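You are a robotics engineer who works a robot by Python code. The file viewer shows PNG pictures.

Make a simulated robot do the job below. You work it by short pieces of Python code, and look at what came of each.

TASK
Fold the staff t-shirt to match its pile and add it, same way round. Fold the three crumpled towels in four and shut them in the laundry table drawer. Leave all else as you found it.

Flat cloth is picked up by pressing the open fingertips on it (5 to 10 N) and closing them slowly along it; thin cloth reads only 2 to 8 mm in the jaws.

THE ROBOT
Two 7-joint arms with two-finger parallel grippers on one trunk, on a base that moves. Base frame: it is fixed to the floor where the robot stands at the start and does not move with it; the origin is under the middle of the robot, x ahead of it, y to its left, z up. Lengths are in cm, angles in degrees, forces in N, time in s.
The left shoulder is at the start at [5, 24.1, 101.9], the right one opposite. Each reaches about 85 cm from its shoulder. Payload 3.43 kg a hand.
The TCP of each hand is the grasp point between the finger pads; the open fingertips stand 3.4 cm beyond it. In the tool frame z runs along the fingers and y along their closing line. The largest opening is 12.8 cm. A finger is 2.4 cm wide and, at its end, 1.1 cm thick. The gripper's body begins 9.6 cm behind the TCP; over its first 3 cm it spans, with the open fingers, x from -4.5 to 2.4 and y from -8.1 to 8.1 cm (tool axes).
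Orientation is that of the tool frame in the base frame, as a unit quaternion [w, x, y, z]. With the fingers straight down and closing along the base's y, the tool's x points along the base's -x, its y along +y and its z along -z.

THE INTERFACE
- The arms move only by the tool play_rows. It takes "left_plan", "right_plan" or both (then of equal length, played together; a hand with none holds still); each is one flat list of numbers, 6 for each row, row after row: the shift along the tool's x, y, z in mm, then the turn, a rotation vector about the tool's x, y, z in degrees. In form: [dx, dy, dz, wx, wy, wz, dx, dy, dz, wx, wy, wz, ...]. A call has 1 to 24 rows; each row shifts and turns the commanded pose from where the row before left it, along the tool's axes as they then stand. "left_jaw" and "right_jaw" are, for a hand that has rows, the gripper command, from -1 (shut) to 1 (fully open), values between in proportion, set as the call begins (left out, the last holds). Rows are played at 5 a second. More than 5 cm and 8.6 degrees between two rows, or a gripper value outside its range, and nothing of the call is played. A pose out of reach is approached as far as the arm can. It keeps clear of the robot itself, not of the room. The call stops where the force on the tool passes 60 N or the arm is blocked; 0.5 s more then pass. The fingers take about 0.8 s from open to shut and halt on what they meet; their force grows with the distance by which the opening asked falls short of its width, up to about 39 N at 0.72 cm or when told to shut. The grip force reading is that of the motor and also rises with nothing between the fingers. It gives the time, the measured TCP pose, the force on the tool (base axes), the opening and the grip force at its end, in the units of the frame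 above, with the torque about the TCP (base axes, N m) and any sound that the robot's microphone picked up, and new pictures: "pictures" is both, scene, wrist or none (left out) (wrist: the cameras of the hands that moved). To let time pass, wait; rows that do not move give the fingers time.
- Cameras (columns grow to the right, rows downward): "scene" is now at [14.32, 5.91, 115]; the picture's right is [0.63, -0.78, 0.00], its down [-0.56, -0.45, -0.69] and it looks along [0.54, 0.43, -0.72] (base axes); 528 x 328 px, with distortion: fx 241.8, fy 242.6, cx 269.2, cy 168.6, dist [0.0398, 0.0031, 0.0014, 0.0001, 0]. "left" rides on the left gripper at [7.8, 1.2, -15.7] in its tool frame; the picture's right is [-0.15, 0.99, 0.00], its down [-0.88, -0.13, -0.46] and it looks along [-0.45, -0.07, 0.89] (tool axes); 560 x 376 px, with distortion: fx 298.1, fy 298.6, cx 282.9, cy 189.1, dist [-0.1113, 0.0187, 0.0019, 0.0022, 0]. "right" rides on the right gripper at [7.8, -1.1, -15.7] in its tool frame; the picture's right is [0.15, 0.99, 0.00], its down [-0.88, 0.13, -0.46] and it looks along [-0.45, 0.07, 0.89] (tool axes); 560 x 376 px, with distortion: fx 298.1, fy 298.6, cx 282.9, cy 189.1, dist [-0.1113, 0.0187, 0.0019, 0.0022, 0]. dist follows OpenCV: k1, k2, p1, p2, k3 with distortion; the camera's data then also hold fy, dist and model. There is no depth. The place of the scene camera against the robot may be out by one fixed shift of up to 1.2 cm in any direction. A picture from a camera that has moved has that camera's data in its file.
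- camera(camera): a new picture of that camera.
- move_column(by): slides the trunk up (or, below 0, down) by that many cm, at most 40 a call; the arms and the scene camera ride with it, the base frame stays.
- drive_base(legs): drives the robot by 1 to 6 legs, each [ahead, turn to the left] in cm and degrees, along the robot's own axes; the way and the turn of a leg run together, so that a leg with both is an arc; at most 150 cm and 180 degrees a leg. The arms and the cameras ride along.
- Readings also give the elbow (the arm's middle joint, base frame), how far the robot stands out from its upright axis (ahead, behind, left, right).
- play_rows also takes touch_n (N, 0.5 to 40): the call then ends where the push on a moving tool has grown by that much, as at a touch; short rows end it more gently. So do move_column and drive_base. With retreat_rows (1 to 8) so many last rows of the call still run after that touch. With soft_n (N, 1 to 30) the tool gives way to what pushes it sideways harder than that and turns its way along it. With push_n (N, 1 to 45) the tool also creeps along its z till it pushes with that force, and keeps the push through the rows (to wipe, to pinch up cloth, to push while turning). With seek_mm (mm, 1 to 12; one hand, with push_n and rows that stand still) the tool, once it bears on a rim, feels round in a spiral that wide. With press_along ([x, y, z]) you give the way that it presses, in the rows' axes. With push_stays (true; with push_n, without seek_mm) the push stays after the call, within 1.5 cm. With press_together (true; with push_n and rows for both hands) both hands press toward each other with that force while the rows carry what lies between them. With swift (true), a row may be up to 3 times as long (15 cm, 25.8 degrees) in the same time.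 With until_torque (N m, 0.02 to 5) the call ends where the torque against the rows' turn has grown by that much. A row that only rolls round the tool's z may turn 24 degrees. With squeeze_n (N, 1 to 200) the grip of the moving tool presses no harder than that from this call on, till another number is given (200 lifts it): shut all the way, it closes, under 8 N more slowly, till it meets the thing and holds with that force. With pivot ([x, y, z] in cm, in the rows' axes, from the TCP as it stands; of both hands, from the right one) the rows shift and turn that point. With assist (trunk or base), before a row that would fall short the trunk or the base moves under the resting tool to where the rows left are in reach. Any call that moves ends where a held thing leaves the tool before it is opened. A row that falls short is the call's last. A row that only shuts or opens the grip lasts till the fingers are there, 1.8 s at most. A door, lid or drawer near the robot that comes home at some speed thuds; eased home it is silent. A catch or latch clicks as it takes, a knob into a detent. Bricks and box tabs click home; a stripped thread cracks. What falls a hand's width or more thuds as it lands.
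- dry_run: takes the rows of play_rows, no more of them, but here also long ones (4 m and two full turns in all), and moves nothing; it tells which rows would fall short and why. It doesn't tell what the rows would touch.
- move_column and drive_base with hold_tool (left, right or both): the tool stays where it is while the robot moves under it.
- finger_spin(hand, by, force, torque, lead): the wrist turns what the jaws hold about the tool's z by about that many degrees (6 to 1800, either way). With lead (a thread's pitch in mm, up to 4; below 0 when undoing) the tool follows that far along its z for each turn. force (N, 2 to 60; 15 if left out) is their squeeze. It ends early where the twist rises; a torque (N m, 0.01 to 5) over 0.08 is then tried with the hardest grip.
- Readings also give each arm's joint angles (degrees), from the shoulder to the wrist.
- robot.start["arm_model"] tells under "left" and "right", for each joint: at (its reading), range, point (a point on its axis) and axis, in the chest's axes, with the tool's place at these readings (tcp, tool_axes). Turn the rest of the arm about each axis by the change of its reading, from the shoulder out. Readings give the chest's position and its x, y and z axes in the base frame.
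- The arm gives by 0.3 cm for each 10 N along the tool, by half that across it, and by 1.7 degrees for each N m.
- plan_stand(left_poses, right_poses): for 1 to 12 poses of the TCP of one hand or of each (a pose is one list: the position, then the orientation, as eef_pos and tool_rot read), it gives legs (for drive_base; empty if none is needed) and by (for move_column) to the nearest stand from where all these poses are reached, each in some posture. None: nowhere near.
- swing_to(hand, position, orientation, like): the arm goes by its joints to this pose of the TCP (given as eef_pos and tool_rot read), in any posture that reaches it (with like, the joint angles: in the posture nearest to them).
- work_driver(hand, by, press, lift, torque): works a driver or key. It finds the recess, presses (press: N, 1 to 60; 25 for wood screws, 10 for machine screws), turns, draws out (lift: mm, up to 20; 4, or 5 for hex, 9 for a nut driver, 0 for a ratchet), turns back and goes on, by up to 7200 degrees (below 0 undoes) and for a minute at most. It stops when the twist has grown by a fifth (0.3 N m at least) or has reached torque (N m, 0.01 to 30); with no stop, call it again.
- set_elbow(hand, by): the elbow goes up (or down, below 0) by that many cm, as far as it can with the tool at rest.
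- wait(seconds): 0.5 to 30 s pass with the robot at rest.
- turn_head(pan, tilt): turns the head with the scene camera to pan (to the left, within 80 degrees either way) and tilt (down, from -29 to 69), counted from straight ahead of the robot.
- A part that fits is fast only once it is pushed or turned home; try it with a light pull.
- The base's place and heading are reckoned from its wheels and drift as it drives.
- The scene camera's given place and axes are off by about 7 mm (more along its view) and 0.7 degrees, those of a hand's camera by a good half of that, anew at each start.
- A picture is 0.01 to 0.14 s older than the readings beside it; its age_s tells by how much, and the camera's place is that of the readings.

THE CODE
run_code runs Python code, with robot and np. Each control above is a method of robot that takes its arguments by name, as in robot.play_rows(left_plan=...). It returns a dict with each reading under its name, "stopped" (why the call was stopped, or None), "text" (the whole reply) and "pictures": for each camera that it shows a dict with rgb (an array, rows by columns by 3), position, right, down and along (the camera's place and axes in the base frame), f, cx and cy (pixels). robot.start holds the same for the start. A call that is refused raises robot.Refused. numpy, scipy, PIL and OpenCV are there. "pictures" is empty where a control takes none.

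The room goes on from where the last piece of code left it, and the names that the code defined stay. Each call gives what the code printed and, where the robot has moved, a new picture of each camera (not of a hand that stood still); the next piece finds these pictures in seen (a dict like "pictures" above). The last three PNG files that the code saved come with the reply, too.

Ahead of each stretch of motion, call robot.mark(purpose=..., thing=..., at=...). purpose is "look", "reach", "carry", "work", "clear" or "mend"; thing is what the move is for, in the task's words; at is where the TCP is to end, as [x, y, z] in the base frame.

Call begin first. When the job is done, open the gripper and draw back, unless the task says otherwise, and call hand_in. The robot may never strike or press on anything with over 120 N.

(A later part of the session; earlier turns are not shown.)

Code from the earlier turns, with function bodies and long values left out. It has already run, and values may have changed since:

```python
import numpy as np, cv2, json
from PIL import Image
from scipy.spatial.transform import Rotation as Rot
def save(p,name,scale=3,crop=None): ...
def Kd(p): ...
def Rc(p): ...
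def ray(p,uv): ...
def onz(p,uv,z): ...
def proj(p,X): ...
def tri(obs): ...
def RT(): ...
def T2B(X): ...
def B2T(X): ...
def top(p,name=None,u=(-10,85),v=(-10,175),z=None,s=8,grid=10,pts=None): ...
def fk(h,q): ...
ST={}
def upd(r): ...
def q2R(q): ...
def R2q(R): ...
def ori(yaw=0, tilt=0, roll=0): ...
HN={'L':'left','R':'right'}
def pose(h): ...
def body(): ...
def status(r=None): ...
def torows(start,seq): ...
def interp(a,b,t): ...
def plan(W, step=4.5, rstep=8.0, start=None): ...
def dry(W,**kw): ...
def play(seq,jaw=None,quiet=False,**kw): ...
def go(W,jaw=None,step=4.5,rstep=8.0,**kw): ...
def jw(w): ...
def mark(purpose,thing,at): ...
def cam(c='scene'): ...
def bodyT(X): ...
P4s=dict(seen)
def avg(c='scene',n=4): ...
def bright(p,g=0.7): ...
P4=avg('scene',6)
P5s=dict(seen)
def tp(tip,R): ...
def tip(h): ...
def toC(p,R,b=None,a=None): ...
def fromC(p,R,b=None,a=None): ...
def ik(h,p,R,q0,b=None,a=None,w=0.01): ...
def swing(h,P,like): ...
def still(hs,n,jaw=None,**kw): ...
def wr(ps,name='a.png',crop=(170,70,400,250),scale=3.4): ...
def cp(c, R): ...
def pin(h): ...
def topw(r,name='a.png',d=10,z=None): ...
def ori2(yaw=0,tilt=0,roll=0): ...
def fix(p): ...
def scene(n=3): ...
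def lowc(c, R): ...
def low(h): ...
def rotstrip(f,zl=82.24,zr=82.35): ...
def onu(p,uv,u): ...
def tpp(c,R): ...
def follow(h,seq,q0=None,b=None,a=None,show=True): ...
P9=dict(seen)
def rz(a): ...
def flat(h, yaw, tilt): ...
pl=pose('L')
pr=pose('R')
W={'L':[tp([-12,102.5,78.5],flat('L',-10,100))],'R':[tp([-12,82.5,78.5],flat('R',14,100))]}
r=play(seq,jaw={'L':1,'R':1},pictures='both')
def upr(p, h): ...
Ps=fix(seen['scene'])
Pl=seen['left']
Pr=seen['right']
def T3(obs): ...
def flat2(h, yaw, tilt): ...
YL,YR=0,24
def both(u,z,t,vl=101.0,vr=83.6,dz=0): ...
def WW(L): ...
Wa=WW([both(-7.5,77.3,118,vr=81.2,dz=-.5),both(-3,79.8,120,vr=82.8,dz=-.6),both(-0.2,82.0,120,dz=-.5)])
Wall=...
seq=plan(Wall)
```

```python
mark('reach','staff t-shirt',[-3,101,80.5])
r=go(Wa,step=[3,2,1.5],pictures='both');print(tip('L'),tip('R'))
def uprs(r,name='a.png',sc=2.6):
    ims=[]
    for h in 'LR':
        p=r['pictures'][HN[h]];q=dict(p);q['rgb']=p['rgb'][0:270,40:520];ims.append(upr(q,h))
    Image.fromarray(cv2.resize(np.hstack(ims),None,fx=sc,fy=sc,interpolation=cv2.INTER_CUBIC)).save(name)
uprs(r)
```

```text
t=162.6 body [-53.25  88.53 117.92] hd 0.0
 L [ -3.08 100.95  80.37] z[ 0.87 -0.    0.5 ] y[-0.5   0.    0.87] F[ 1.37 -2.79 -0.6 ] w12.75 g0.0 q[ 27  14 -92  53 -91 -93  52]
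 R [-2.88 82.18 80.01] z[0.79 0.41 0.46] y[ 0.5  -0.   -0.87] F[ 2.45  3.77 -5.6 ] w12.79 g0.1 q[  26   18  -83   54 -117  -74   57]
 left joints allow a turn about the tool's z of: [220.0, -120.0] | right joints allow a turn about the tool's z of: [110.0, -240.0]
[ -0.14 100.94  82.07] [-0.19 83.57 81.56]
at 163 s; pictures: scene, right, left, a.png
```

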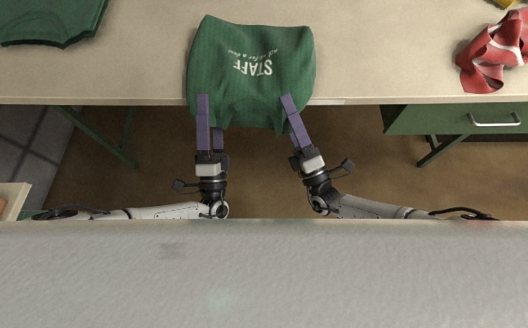

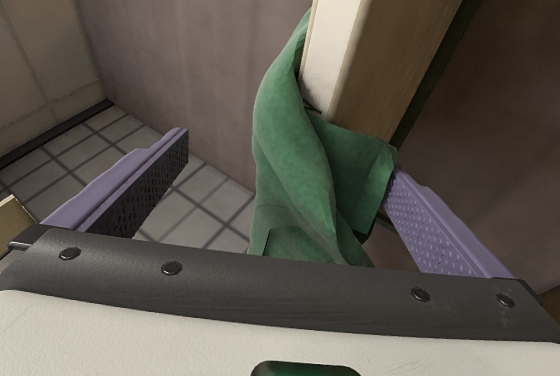

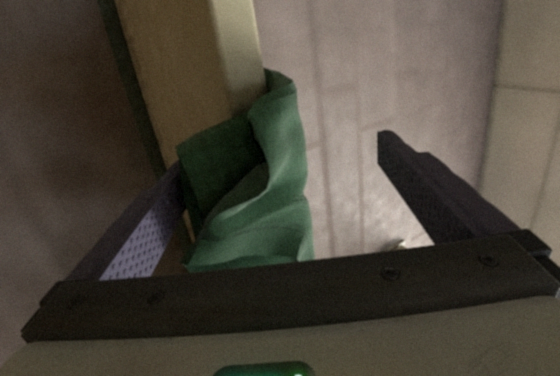

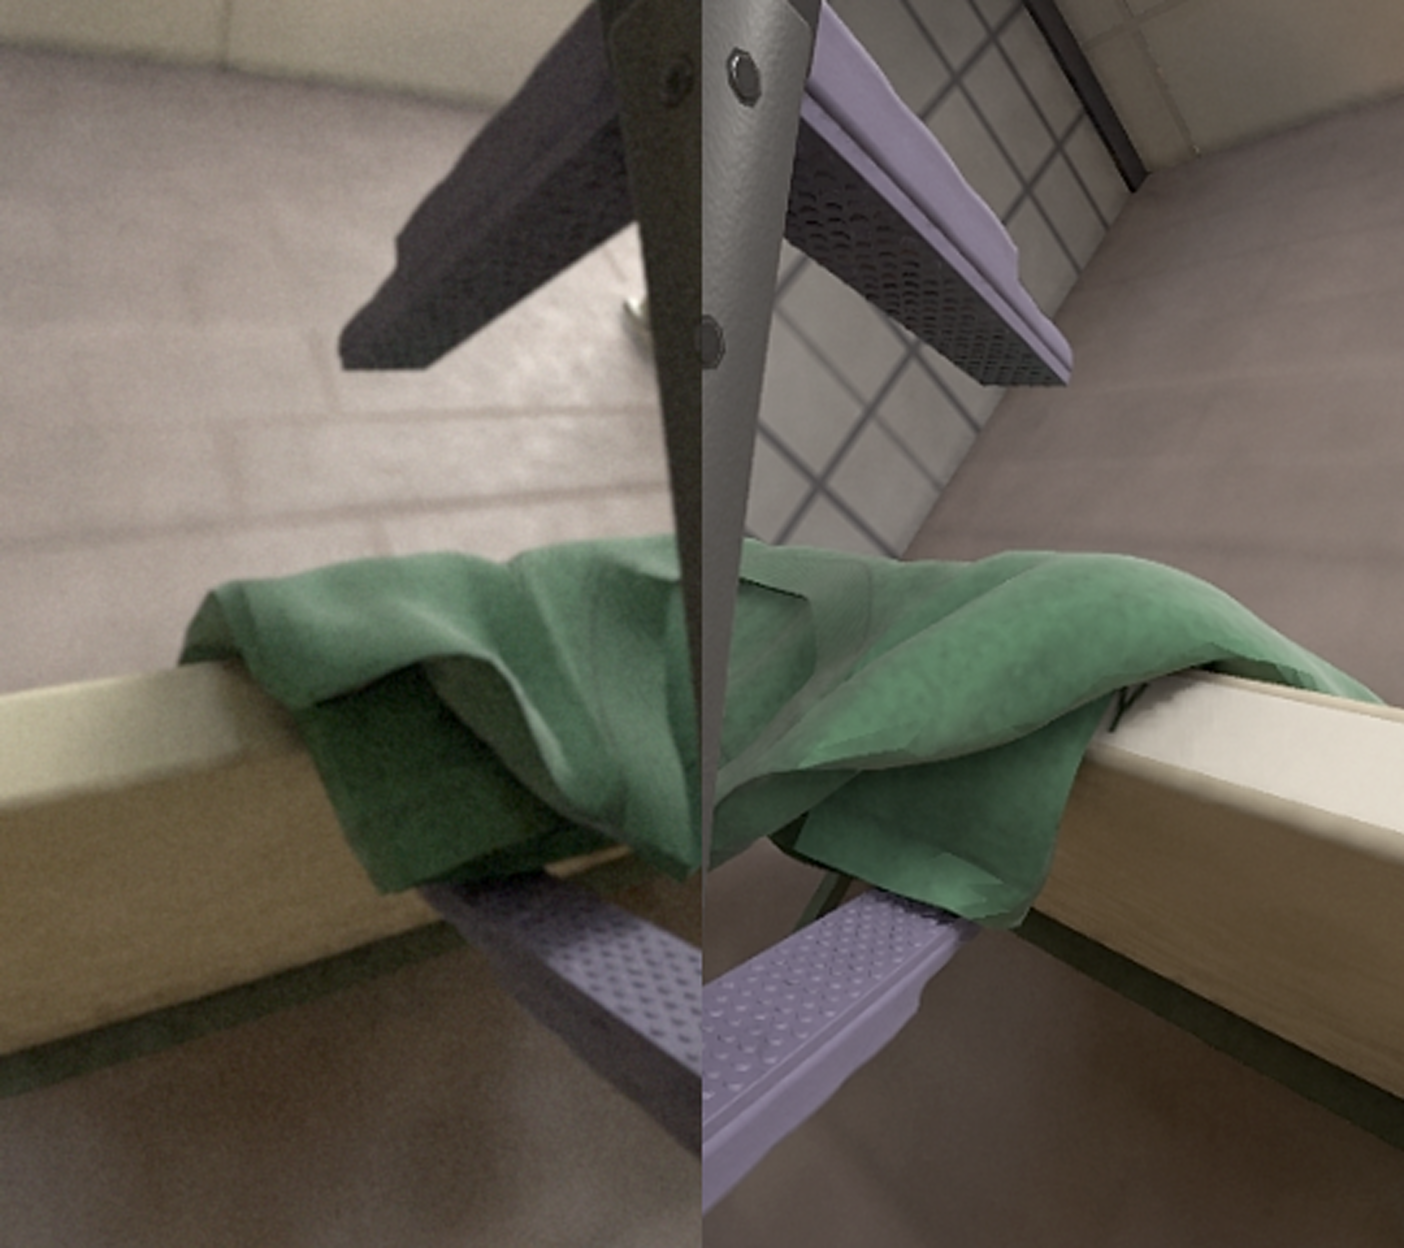

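```python
mark('work','staff t-shirt',[-5.7,101,79.3])
r=go(WW([both(-1.2,81.9,120,dz=-.3),both(-2.7,81.2,120,dz=-.2),both(-2.7,81.2,120,dz=-.2)]),jaw={'L':jw(8.5),'R':jw(8.5)},step=0.8,squeeze_n=14,pictures='wrist')
uprs(r,'b.png',2)
r=still('LR',8,jaw=-1,squeeze_n=14,pictures='both')
uprs(r)
```

```text
t=165.4 body [-53.25  88.53 117.89] hd 0.0
 L [ -5.64 100.97  79.45] z[ 0.87 -0.    0.5 ] y[-0.5   0.    0.87] F[ 3.75 -1.09 -1.  ] w10.52 g0.2 q[ 26  15 -94  55 -90 -97  50]
 R [-5.37 82.2  79.43] z[0.79 0.4  0.46] y[ 0.5   0.   -0.86] F[ 1.54  3.51 -6.1 ] w10.39 g0.1 q[  23   18  -83   56 -118  -76   55]
 left joints allow a turn about the tool's z of: [220.0, -120.0] | right joints allow a turn about the tool's z of: [120.0, -240.0]
t=173.0 body [-53.25  88.53 117.89] hd 0.0
 L [ -5.65 100.98  79.47] z[ 0.87 -0.    0.49] y[-0.49  0.    0.87] F[ 3.73 -1.5  -1.6 ] w0.64 g25.3 q[ 26  16 -94  55 -90 -96  50]
 R [-5.4  82.2  79.46] z[0.79 0.4  0.46] y[ 0.5   0.   -0.87] F[ 0.72  3.54 -6.3 ] w0.86 g18.3 q[  23   19  -83   57 -118  -76   55]
 left joints allow a turn about the tool's z of: [220.0, -120.0] | right joints allow a turn about the tool's z of: [120.0, -240.0]
at 173 s; pictures: scene, right, left, b.png, a.png
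```

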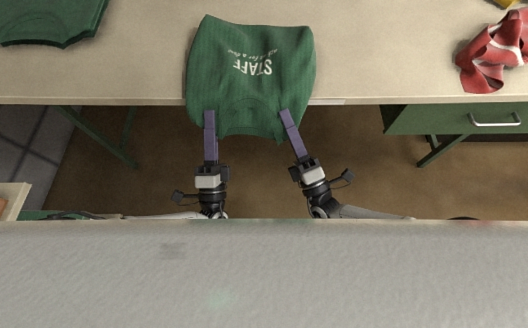

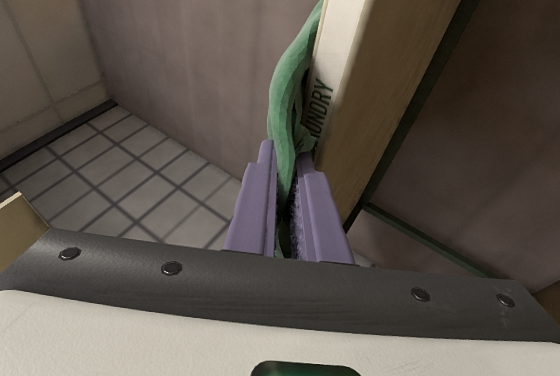

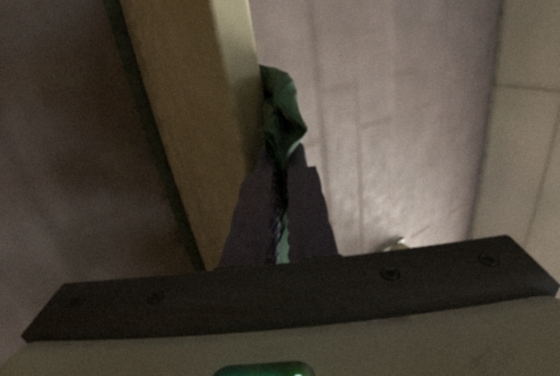

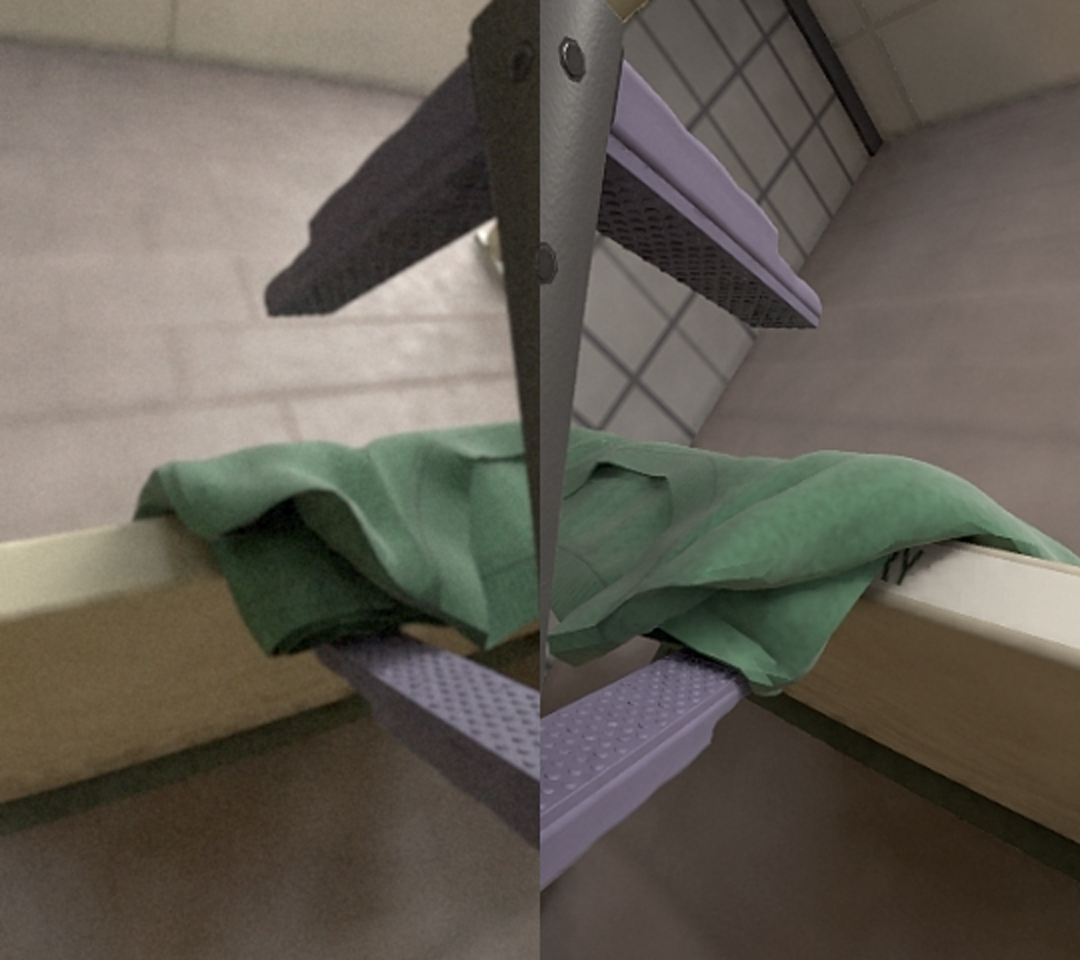

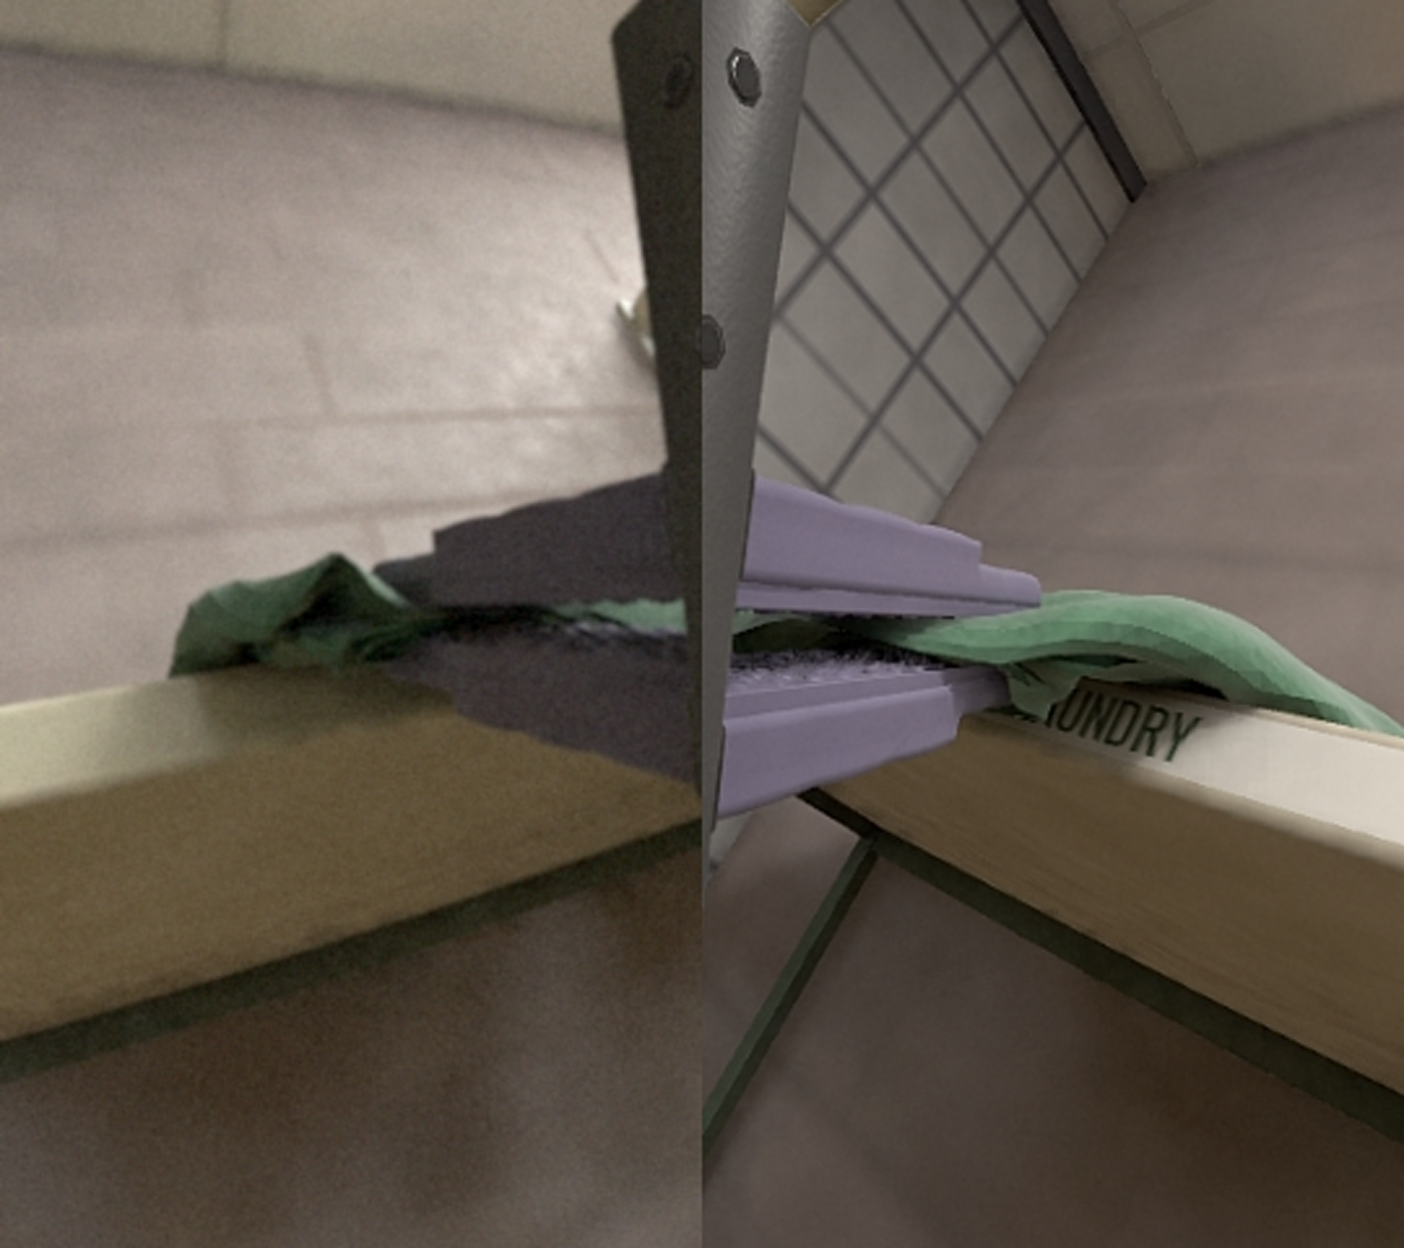

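```python
mark('carry','staff t-shirt',[20,158,88])
r=go(WW([both(-2.9,84.5,112),both(-0.5,91,100)]),step=1.8,pictures='both');print(tip('L'),tip('R'))
uprs(r)
```

```text
t=175.1 body [-53.25  88.53 117.88] hd 0.0
 L [ -3.9  100.97  90.4 ] z[0.98 0.01 0.18] y[-0.18 -0.    0.98] F[ 3.44 -1.42 -2.6 ] w0.64 g25.4 q[ 32  35 -88 106 -68 -82  17]
 R [-3.54 82.27 90.42] z[0.9  0.4  0.16] y[ 0.17 -0.01 -0.98] F[ 2.78  4.19 -8.1 ] w0.85 g17.8 q[ 22  37 -71 106 -82 -46  21]
 left joints allow a turn about the tool's z of: [210.0, -160.0] | right joints allow a turn about the tool's z of: [150.0, -200.0]
[ -0.55 100.98  91.  ] [-0.47 83.64 90.96]
at 176 s; pictures: scene, right, left, a.png
```

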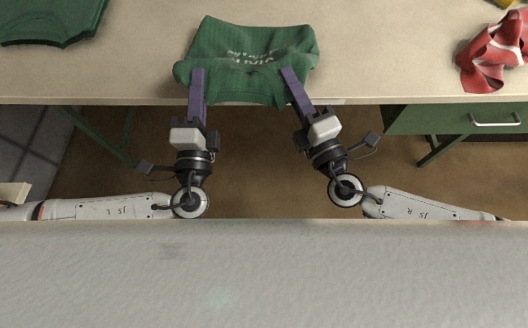

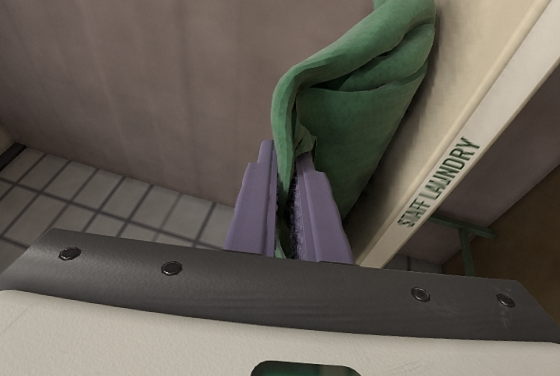

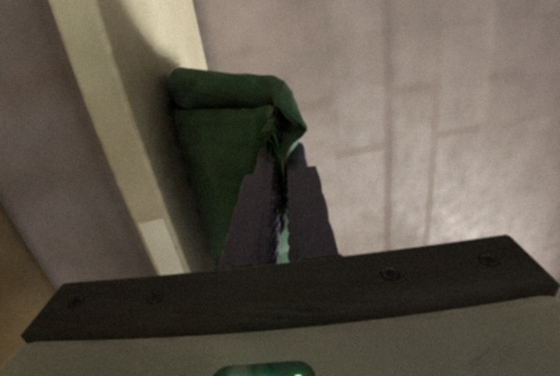

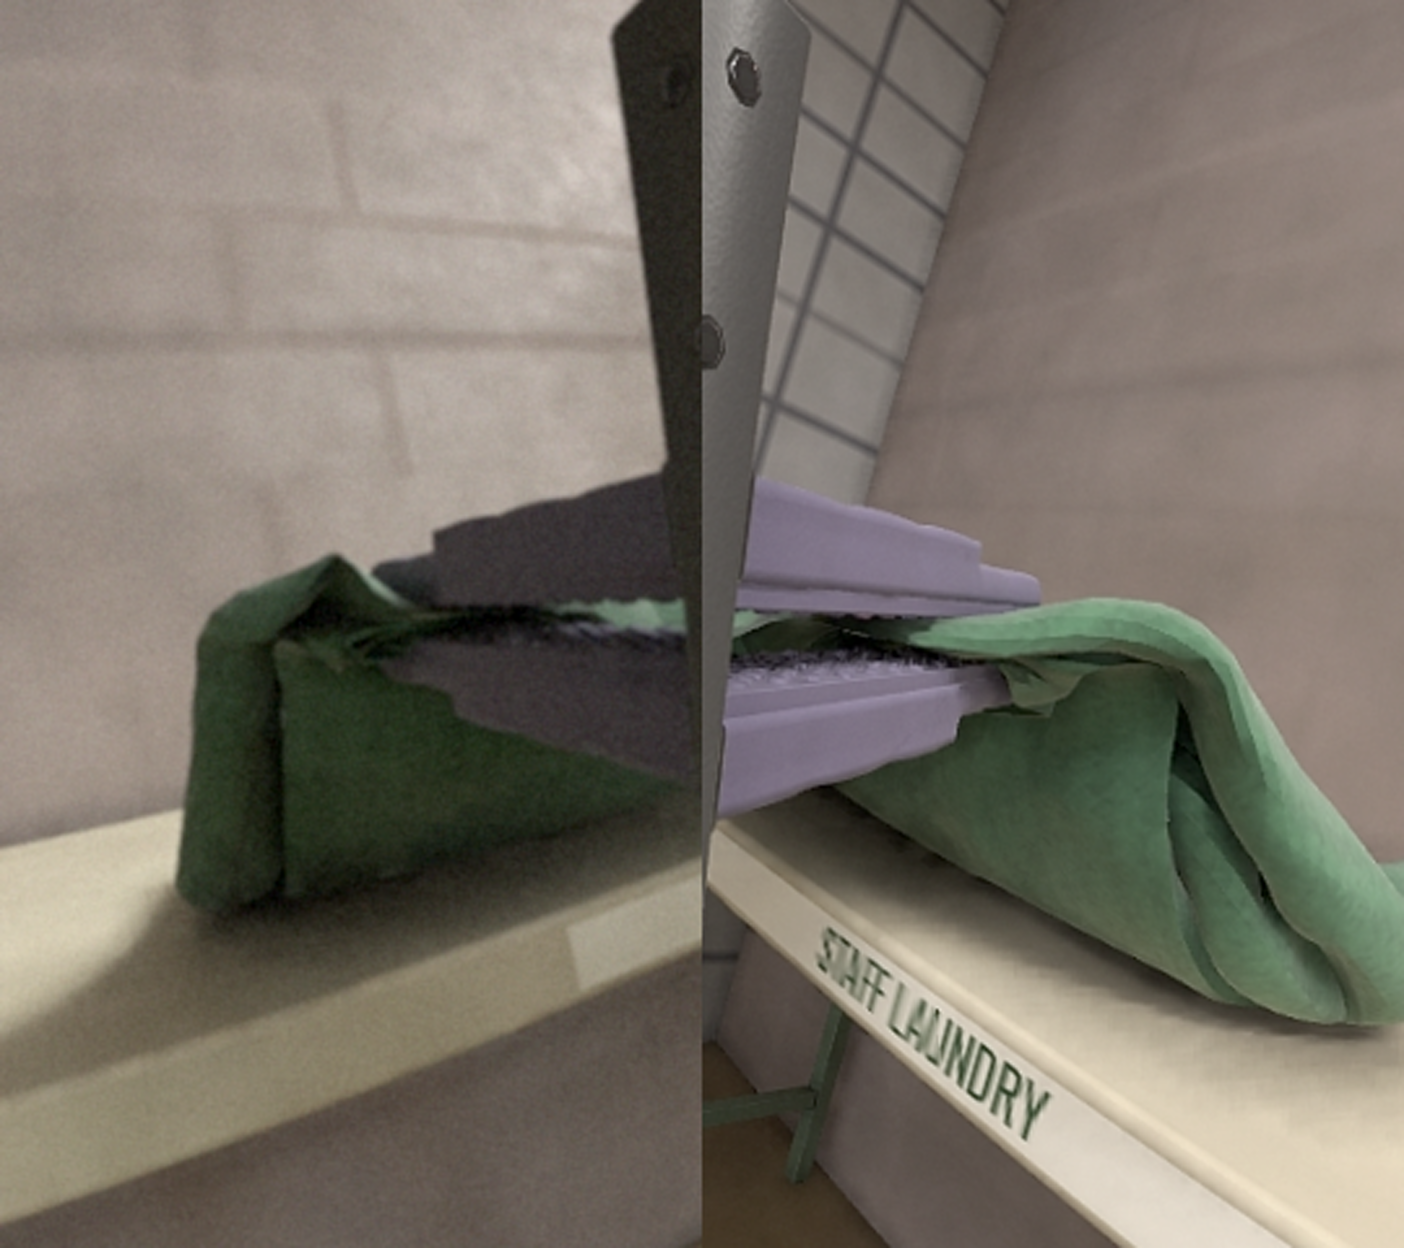

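```python
W=WW([both(5,102,88),both(10,116,78)])
seq=plan(W,step=2.6)
print(robot.dry_run(left_plan=torows(pose('L'),seq['L']),right_plan=torows(pose('R'),seq['R']))['text'])
r=play(seq,quiet=True)
r=upd(robot.turn_head(pan=0,tilt=42));status(r);print(B2T(ST['left_elbow']),B2T(ST['right_elbow']),ST['stands out'])
save(bright(r['pictures']['scene']),'a.png',2.6)
def elb(h,q,b,a): return fromC(fk(HN[h],q)[2][3],np.eye(3),b,a)[0]
VL,VR=157.7,140.3
for b_,a_ in[((-28,110),15),((-25,110),25),((-24,106),20),((-30,114),10),((-26,112),15)]:
    b_=np.r_[b_,118.];out=[]
    for i,h in enumerate('LR'):
        q=ST[HN[h]+'_joint angles']
        for u,z,t in[(48,114,80),(36,100,72),(23,87,62),(15,90,62)]:
            P=both(u,z,t,VL,VR)[i];q,e=ik(h,*P,q,b_,a_);out.append((h,round(e,1),np.round(elb(h,q,b_,a_)).astype(int).tolist()))
    print(b_,a_,out)
```

```text
every row is in reach
t=179.8 body [-53.46  88.56 117.84] hd -0.2
 L [  6.68 100.95 116.71] z[ 0.98 -0.   -0.21] y[ 0.21 -0.    0.98] F[ 2.78 -0.81 -3.5 ] w0.64 g25.7 q[ 69  33 -59 120   8 -87 -26]
 R [  6.95  82.12 116.6 ] z[ 0.89  0.41 -0.19] y[-0.21  0.   -0.98] F[ 2.61  3.61 -7.  ] w0.82 g17.3 q[ 73  39 -64 117  23 -57 -27]
[-22.7 127.6 109.2] [-23.97  45.81 111.3 ] [64.0, 28.0, 46.0, 49.0]
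[-28. 110. 118.] 15 [('L', 0.1, [-8, 156, 111]), ('L', 0.0, [-19, 161, 104]), ('L', 0.0, [-30, 162, 104]), ('L', 0.0, [-38, 163, 108]), ('R', 0.1, [10, 103, 115]), ('R', 0.0, [9, 99, 106]), ('R', 0.0, [5, 99, 99]), ('R', 0.0, [3, 101, 98])]
[-25. 110. 118.] 25 [('L', 0.2, [-7, 153, 111]), ('L', 0.0, [-19, 158, 102]), ('L', 0.0, [-31, 159, 100]), ('L', 0.0, [-39, 161, 105]), ('R', 0.0, [19, 100, 112]), ('R', 0.0, [16, 100, 105]), ('R', 0.0, [11, 101, 98]), ('R', 0.0, [8, 104, 97])]
[-24. 106. 118.] 20 [('L', 0.1, [-7, 152, 110]), ('L', 0.0, [-19, 156, 102]), ('L', 0.0, [-31, 157, 103]), ('L', 0.0, [-38, 158, 109]), ('R', 0.0, [16, 101, 114]), ('R', 0.0, [14, 99, 106]), ('R', 0.0, [9, 100, 99]), ('R', 0.0, [6, 102, 99])]
[-30. 114. 118.] 10 [('L', 0.1, [-8, 161, 113]), ('L', 0.0, [-19, 166, 107]), ('L', 0.0, [-28, 168, 107]), ('L', 0.1, [-33, 169, 116]), ('R', 0.1, [7, 104, 115]), ('R', 0.0, [6, 100, 106]), ('R', 0.0, [2, 99, 99]), ('R', 0.0, [1, 100, 98])]
[-26. 112. 118.] 15 [('L', 0.1, [-8, 160, 113]), ('L', 0.0, [-19, 164, 107]), ('L', 0.0, [-29, 166, 107]), ('L', 0.1, [-34, 167, 117]), ('R', 0.0, [14, 101, 113]), ('R', 0.0, [12, 99, 105]), ('R', 0.0, [7, 100, 98]), ('R', 0.0, [5, 102, 97])]
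at 180 s; pictures: scene, right, left, a.png
```

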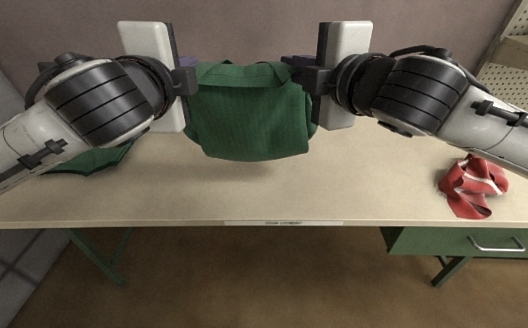

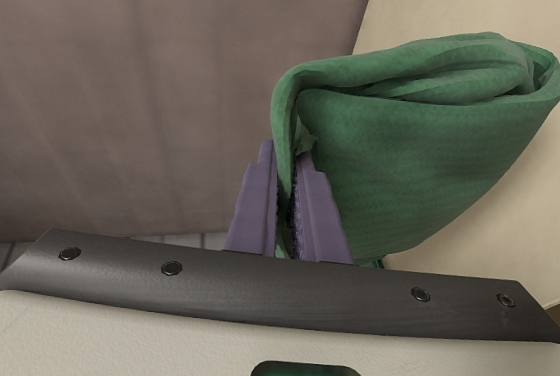

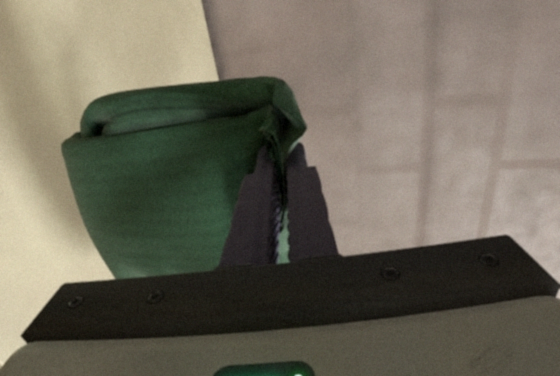

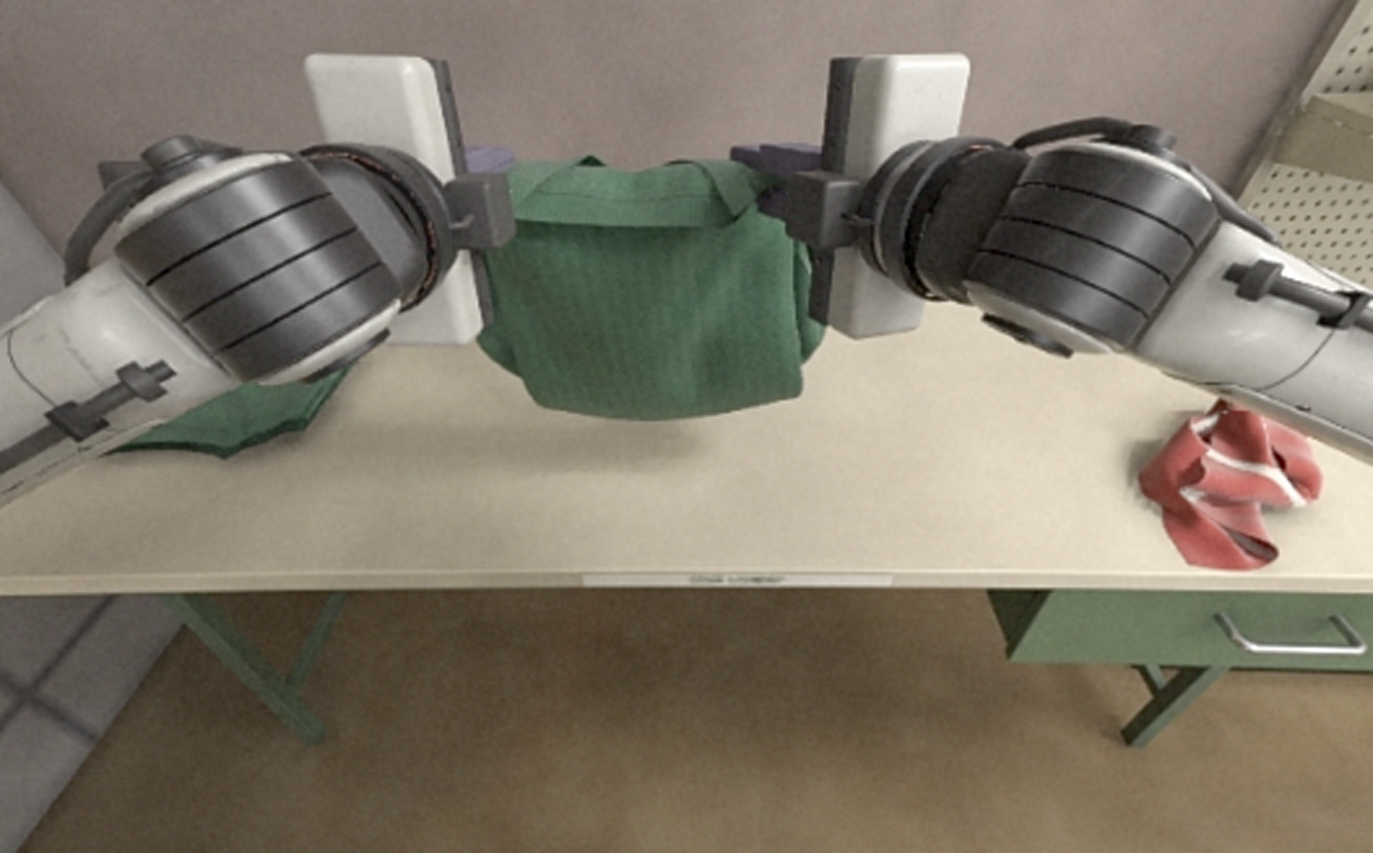

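```python
Ps=fix(seen['scene']);Pl=seen['left'];Pr=seen['right']
print('R bottom',T3([(Ps,(802/2.6,393/2.6)),(Pr,(559,95))]));print('L bottom',T3([(Ps,(532/2.6,400/2.6)),(Pl,(62,146))]))
print(onu(Ps,[(660/2.6,420/2.6)],10),onu(Ps,[(660/2.6,420/2.6)],12),onu(Ps,[(660/2.6,420/2.6)],8))
for b_,a_ in[((-23.5,102.5),25),((-22,103),25),((-22,104),26)]:
    b_=np.r_[b_,118.];out=[]
    for i,h in enumerate('LR'):
        q=ST[HN[h]+'_joint angles']
        for u,z,t in[(47,114,80),(36,100,72),(23,87,62),(15,90,62)]:
            P=both(u,z,t,VL,VR)[i];q,e=ik(h,*P,q,b_,a_);out.append((h,round(e,1),int(q[3]),np.round(elb(h,q,b_,a_)).astype(int).tolist()))
    print(b_,a_,out)
```

```text
R bottom (array([11.17, 77.2 , 94.8 ]), [0.21, 0.21])
L bottom (array([ 12.91, 103.48,  92.53]), [0.14, 0.14])
[[10.   90.68 92.23]] [[12.   90.85 90.53]] [[ 8.   90.52 93.93]]
[-23.5 102.5 118. ] 25 [('L', 0.2, 41, [-6, 146, 110]), ('L', 0.0, 73, [-17, 149, 100]), ('L', 0.0, 89, [-30, 150, 97]), ('L', 0.0, 105, [-38, 150, 100]), ('R', 0.0, 54, [17, 100, 114]), ('R', 0.0, 70, [15, 99, 107]), ('R', 0.0, 73, [10, 100, 100]), ('R', 0.0, 79, [7, 103, 100])]
[-22. 103. 118.] 25 [('L', 0.1, 50, [-7, 148, 109]), ('L', 0.0, 78, [-18, 151, 101]), ('L', 0.0, 93, [-30, 152, 100]), ('L', 0.0, 107, [-38, 153, 105]), ('R', 0.0, 59, [19, 100, 114]), ('R', 0.0, 73, [16, 100, 106]), ('R', 0.0, 75, [11, 101, 100]), ('R', 0.0, 81, [8, 103, 100])]
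[-22. 104. 118.] 26 [('L', 0.1, 50, [-7, 149, 109]), ('L', 0.0, 79, [-18, 152, 101]), ('L', 0.0, 94, [-31, 153, 100]), ('L', 0.0, 108, [-39, 155, 106]), ('R', 0.0, 64, [20, 100, 113]), ('R', 0.0, 77, [17, 100, 106]), ('R', 0.0, 79, [12, 101, 99]), ('R', 0.0, 84, [9, 104, 99])]
at 180 s; pictures: none, as the robot has not moved
```

```python
r=upd(robot.drive_base(legs=[[0,25.2],[34,0]]));status(r);print(B2T(ST['left_elbow']),B2T(ST['right_elbow']),tip('L'),tip('R'))
p=scene();top(bright(p),'a.png',u=(-10,70),v=(110,175),s=13,grid=5,z=85)
```

```text
t=183.5 body [-22.88 102.71 117.85] hd 25.3
 L [ 25.9  140.04 116.76] z[ 0.88  0.42 -0.21] y[0.19 0.09 0.98] F[ 3.16  0.85 -3.1 ] w0.64 g25.6 q[ 69  33 -59 120   8 -87 -26]
 R [ 34.28 123.21 116.69] z[ 0.63  0.75 -0.19] y[-0.19 -0.09 -0.98] F[ 2.31  4.01 -6.3 ] w0.82 g17.1 q[ 73  39 -64 117  23 -57 -27]
[-12.02 151.47 109.2 ] [ 21.99  77.13 111.3 ] [ 28.9  141.47 116.06] [ 36.42 125.77 116.05]
at 185 s; pictures: scene, right, left, a.png
```

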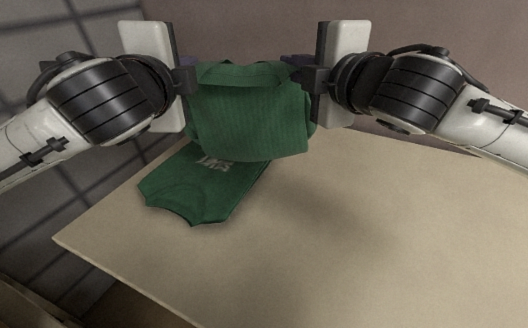

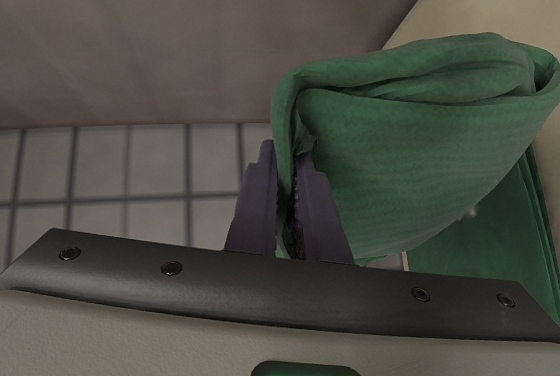

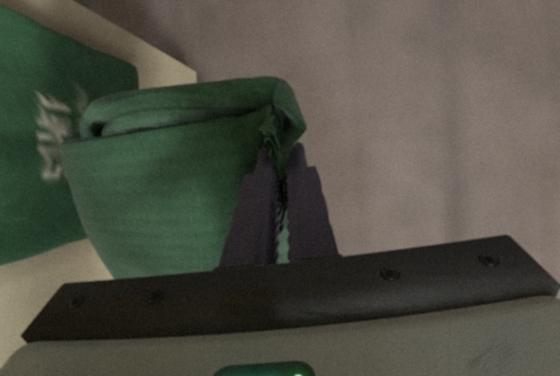

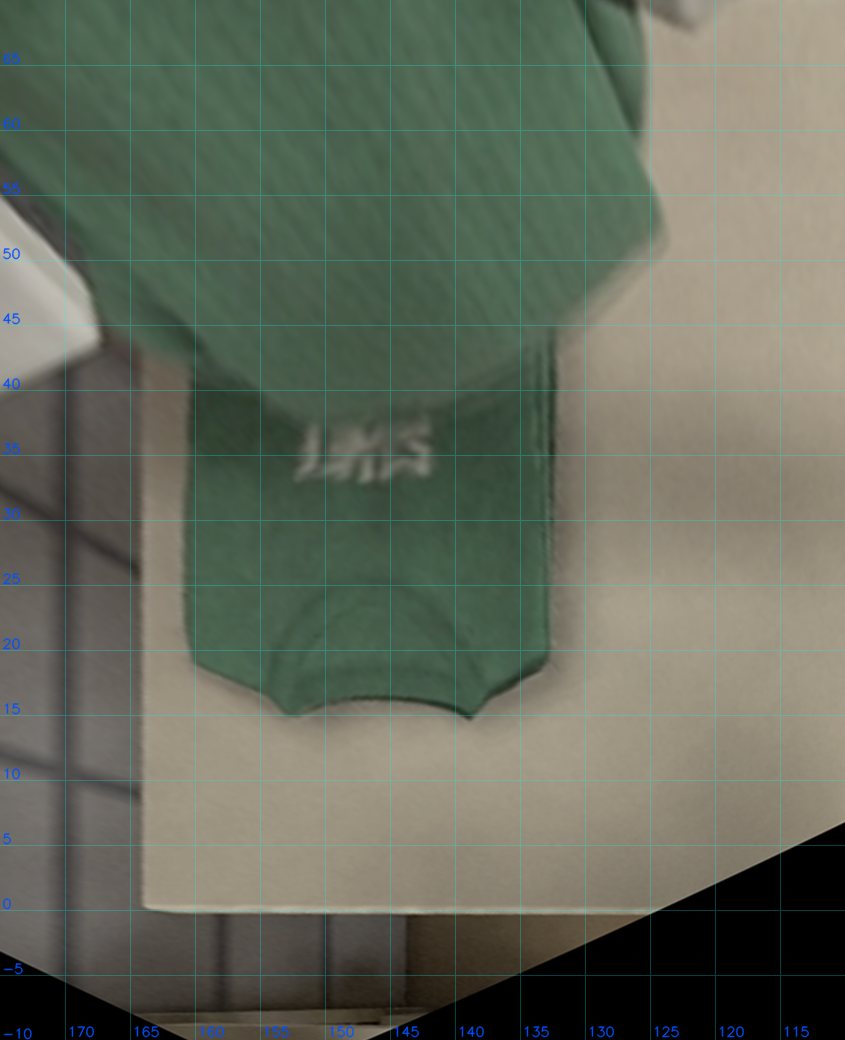

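```python
print(B2T(onz(seen['left'],[(137,67)],84.7)),B2T(onz(seen['left'],[(196,69)],82)))
VL,VR=156.8,139.4
W=WW([both(47.5,113.5,78,VL,VR)])
seq=plan(W,step=2.0,rstep=3)
print(robot.dry_run(left_plan=torows(pose('L'),seq['L']),right_plan=torows(pose('R'),seq['R']))['text'])
r=play(seq,pictures='both');print(B2T(ST['left_elbow']),tip('L'),tip('R'))
save(bright(r['pictures']['scene']),'a.png',4,(40,0,360,260))
Image.fromarray(cv2.resize(np.hstack([upr(r['pictures']['left'],'L'),upr(r['pictures']['right'],'R')]),None,fx=2,fy=2,interpolation=cv2.INTER_CUBIC)).save('b.png')
```

```text
[[ 51.52 161.32  84.7 ]] [[ 76.5  169.58  82.  ]]
every row is in reach
t=189.1 body [-22.84 102.73 117.84] hd 25.3
 L [ 44.21 156.78 114.16] z[ 0.98 -0.   -0.21] y[ 0.21 -0.    0.98] F[ 2.69 -0.05 -1.  ] w0.64 g25.7 q[  81   25  -62   44   93  -25 -116]
 R [ 44.46 138.02 114.01] z[ 0.89  0.41 -0.19] y[-0.21  0.   -0.98] F[ 1.35  3.57 -7.  ] w0.82 g17.6 q[ 79  -3 -69  60  -1 -63 -16]
 left joints allow a turn about the tool's z of: [50.0, -320.0] | right joints allow a turn about the tool's z of: [130.0, -200.0]
[ -7.7  149.48 114.4 ] [ 47.53 156.78 113.45] [ 47.49 139.41 113.35]
at 190 s; pictures: scene, right, left, a.png, b.png
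```

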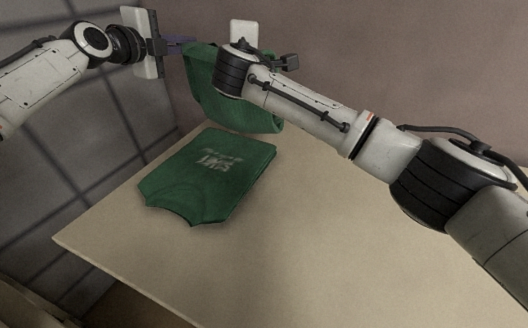

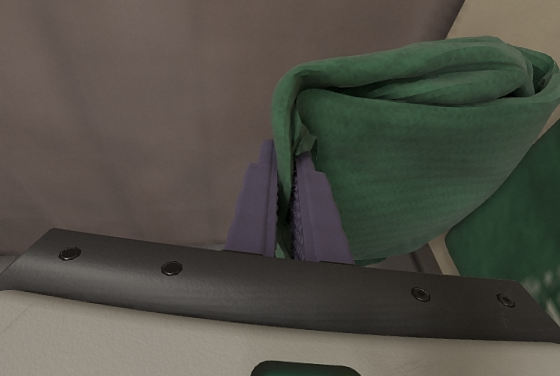

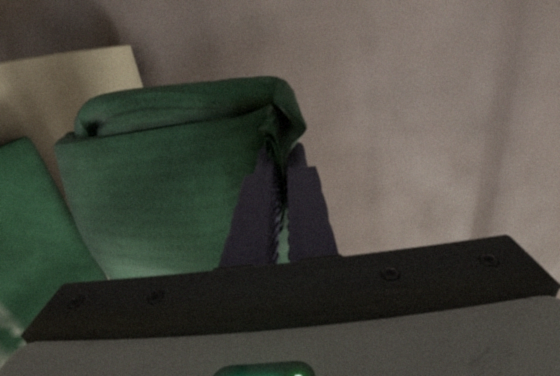

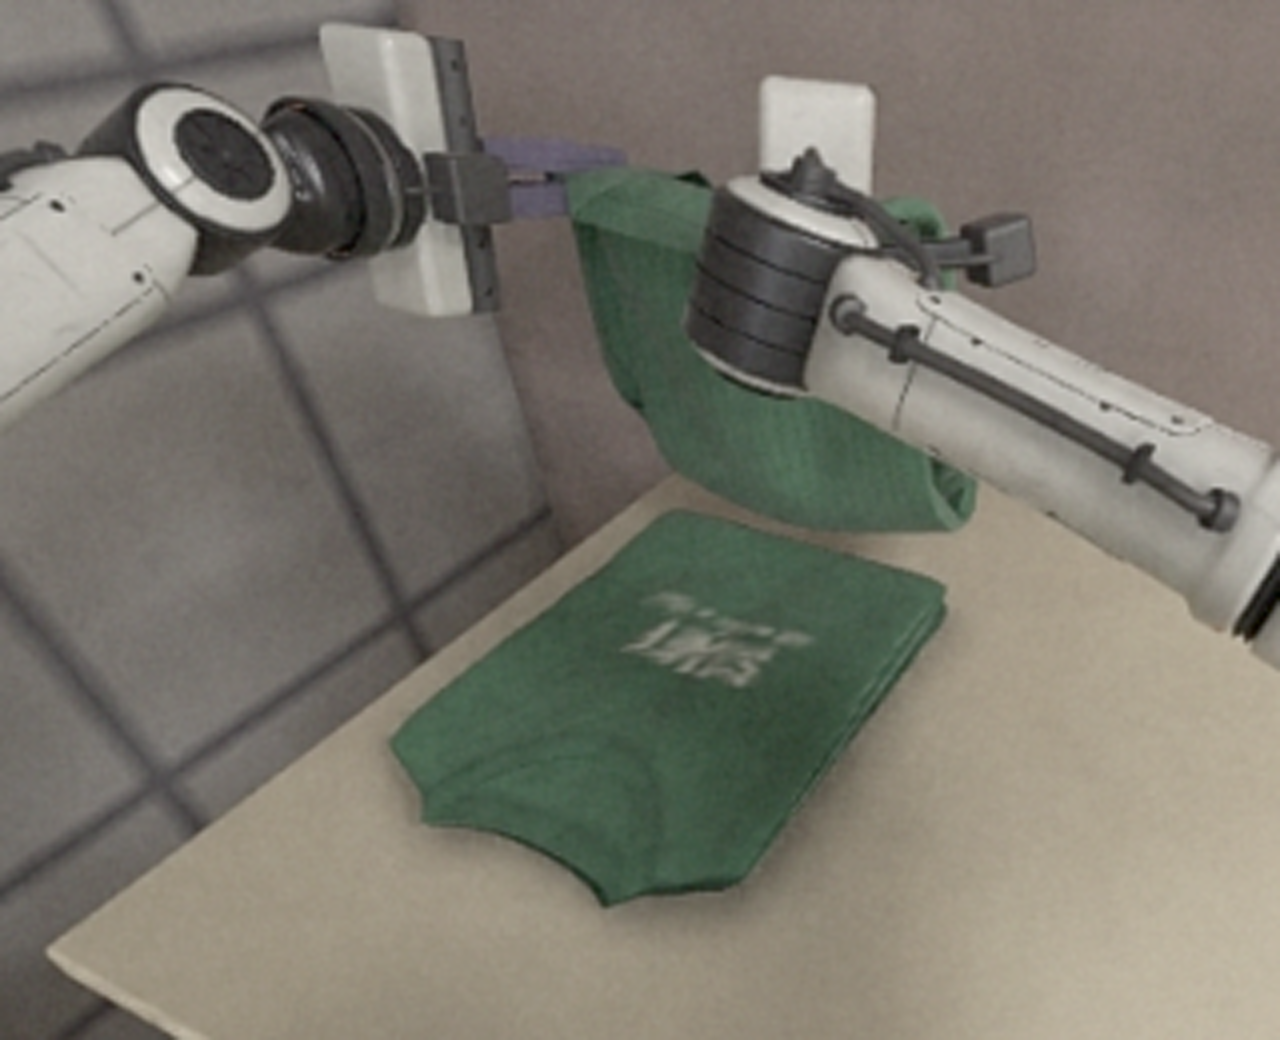

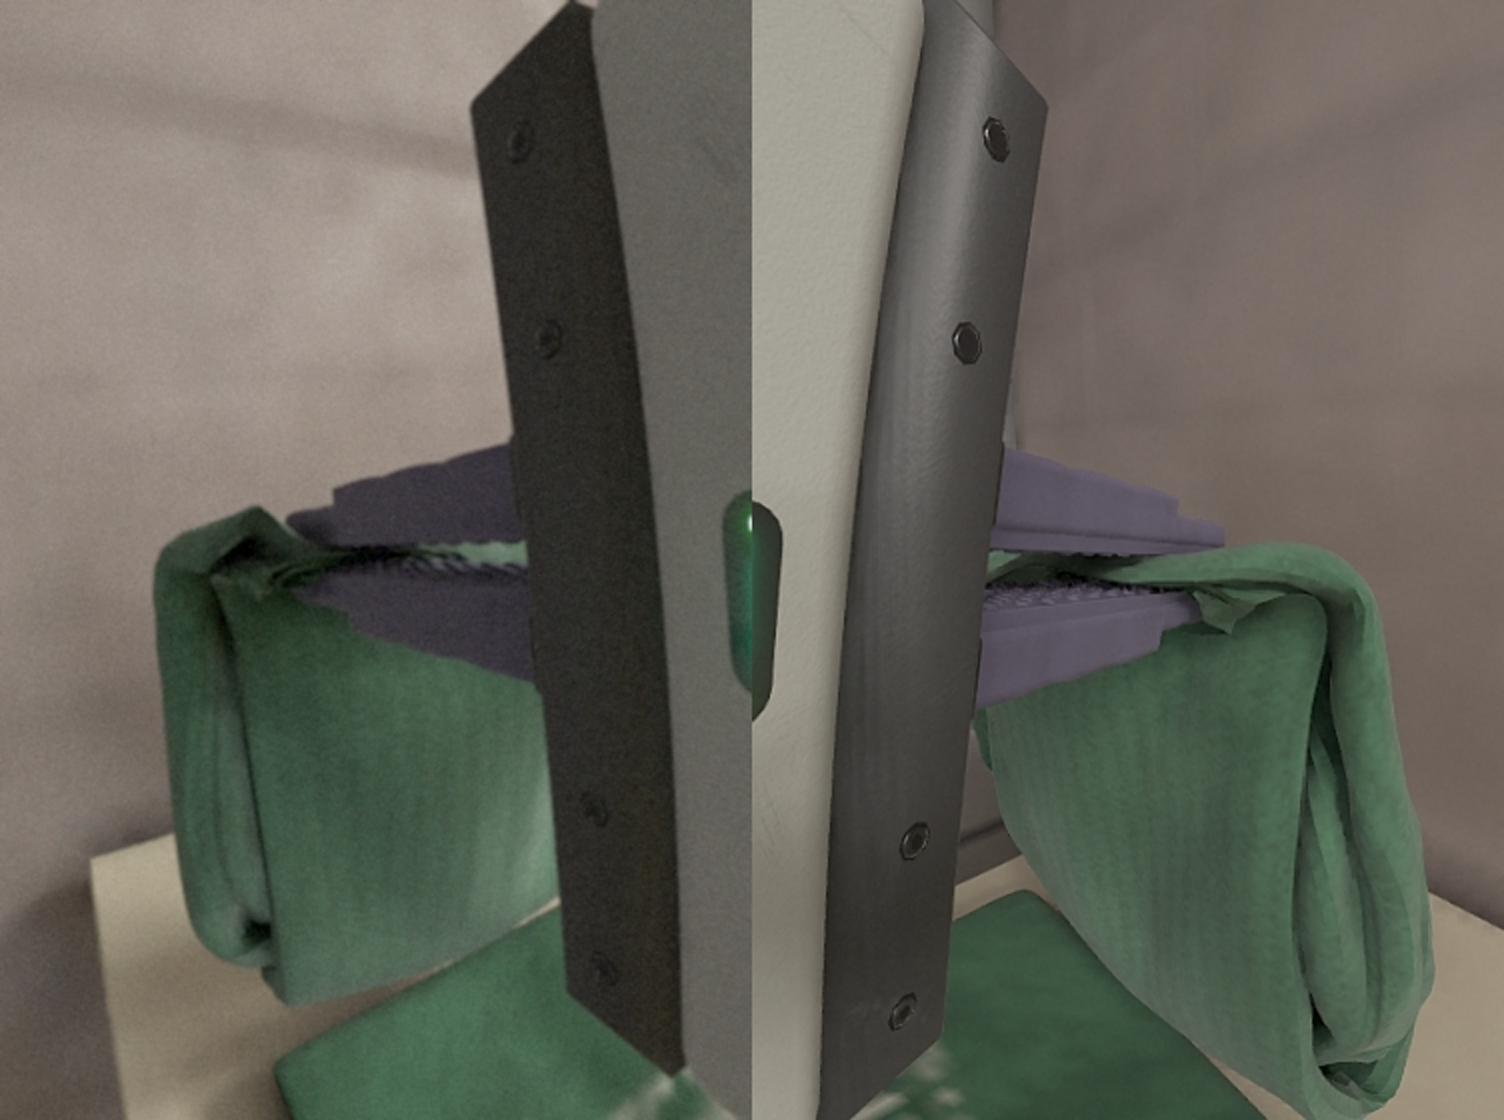

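```python
Ps=fix(seen['scene']);Pl=seen['left'];Pr=seen['right']
print('L bottom',T3([(Ps,(40+675/4-.4,470/4-.4)),(Pl,(56,146))]),'R bottom',T3([(Ps,(40+955/4-.4,530/4-.4)),(Pr,(560,92))]))
print('pile FL',T3([(Ps,(40+672/4-.4,510/4-.4)),(Pl,(25,138)),(Pr,(447,236))]))
print('pile',B2T(onz(Ps,np.array([(945,586),(737,886),(607,906),(425,823),(389,740)])/4+[39.6,-.4],84.3)))
W=WW([both(u,z,t,VL,VR) for u,z,t in[(47,110,77),(43.5,105,75),(37,99,71),(30,93,67),(24.5,88.2,63)]])
seq=plan(W,step=1.8)
print(robot.dry_run(left_plan=torows(pose('L'),seq['L']),right_plan=torows(pose('R'),seq['R']))['text'],len(seq['L']))
q=ST['left_joint angles']
for P in W['L']:
    q,e=ik('L',*P,q);print(np.round(q),elb('L',q,*body()))
```

```text
L bottom (array([ 50.54, 159.23,  89.16]), [0.03, 0.03]) R bottom (array([ 49.64, 133.03,  91.17]), [0.3, 0.3])
pile FL (array([ 51.06, 160.52,  84.24]), [0.42, 0.06, 0.39])
pile [[ 51.43 134.21  84.3 ]
 [ 19.45 133.17  84.3 ]
 [ 15.11 139.17  84.3 ]
 [ 15.22 153.26  84.3 ]
 [ 19.49 160.94  84.3 ]]
every row is in reach 21
[  78.   26.  -62.   45.   93.  -23. -117.] [ -8.33 149.65 112.84]
[  73.   34.  -66.   58.   87.  -20. -107.] [-12.22 152.04 110.63]
[ 64.  45. -66.  74.  74. -19. -93.] [-18.48 154.51 108.52]
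[ 54.  55. -64.  86.  67. -17. -85.] [-24.64 155.66 107.44]
[ 47.  62. -65.  92.  63. -15. -82.] [-28.75 155.98 107.57]
at 190 s; pictures: scene
```

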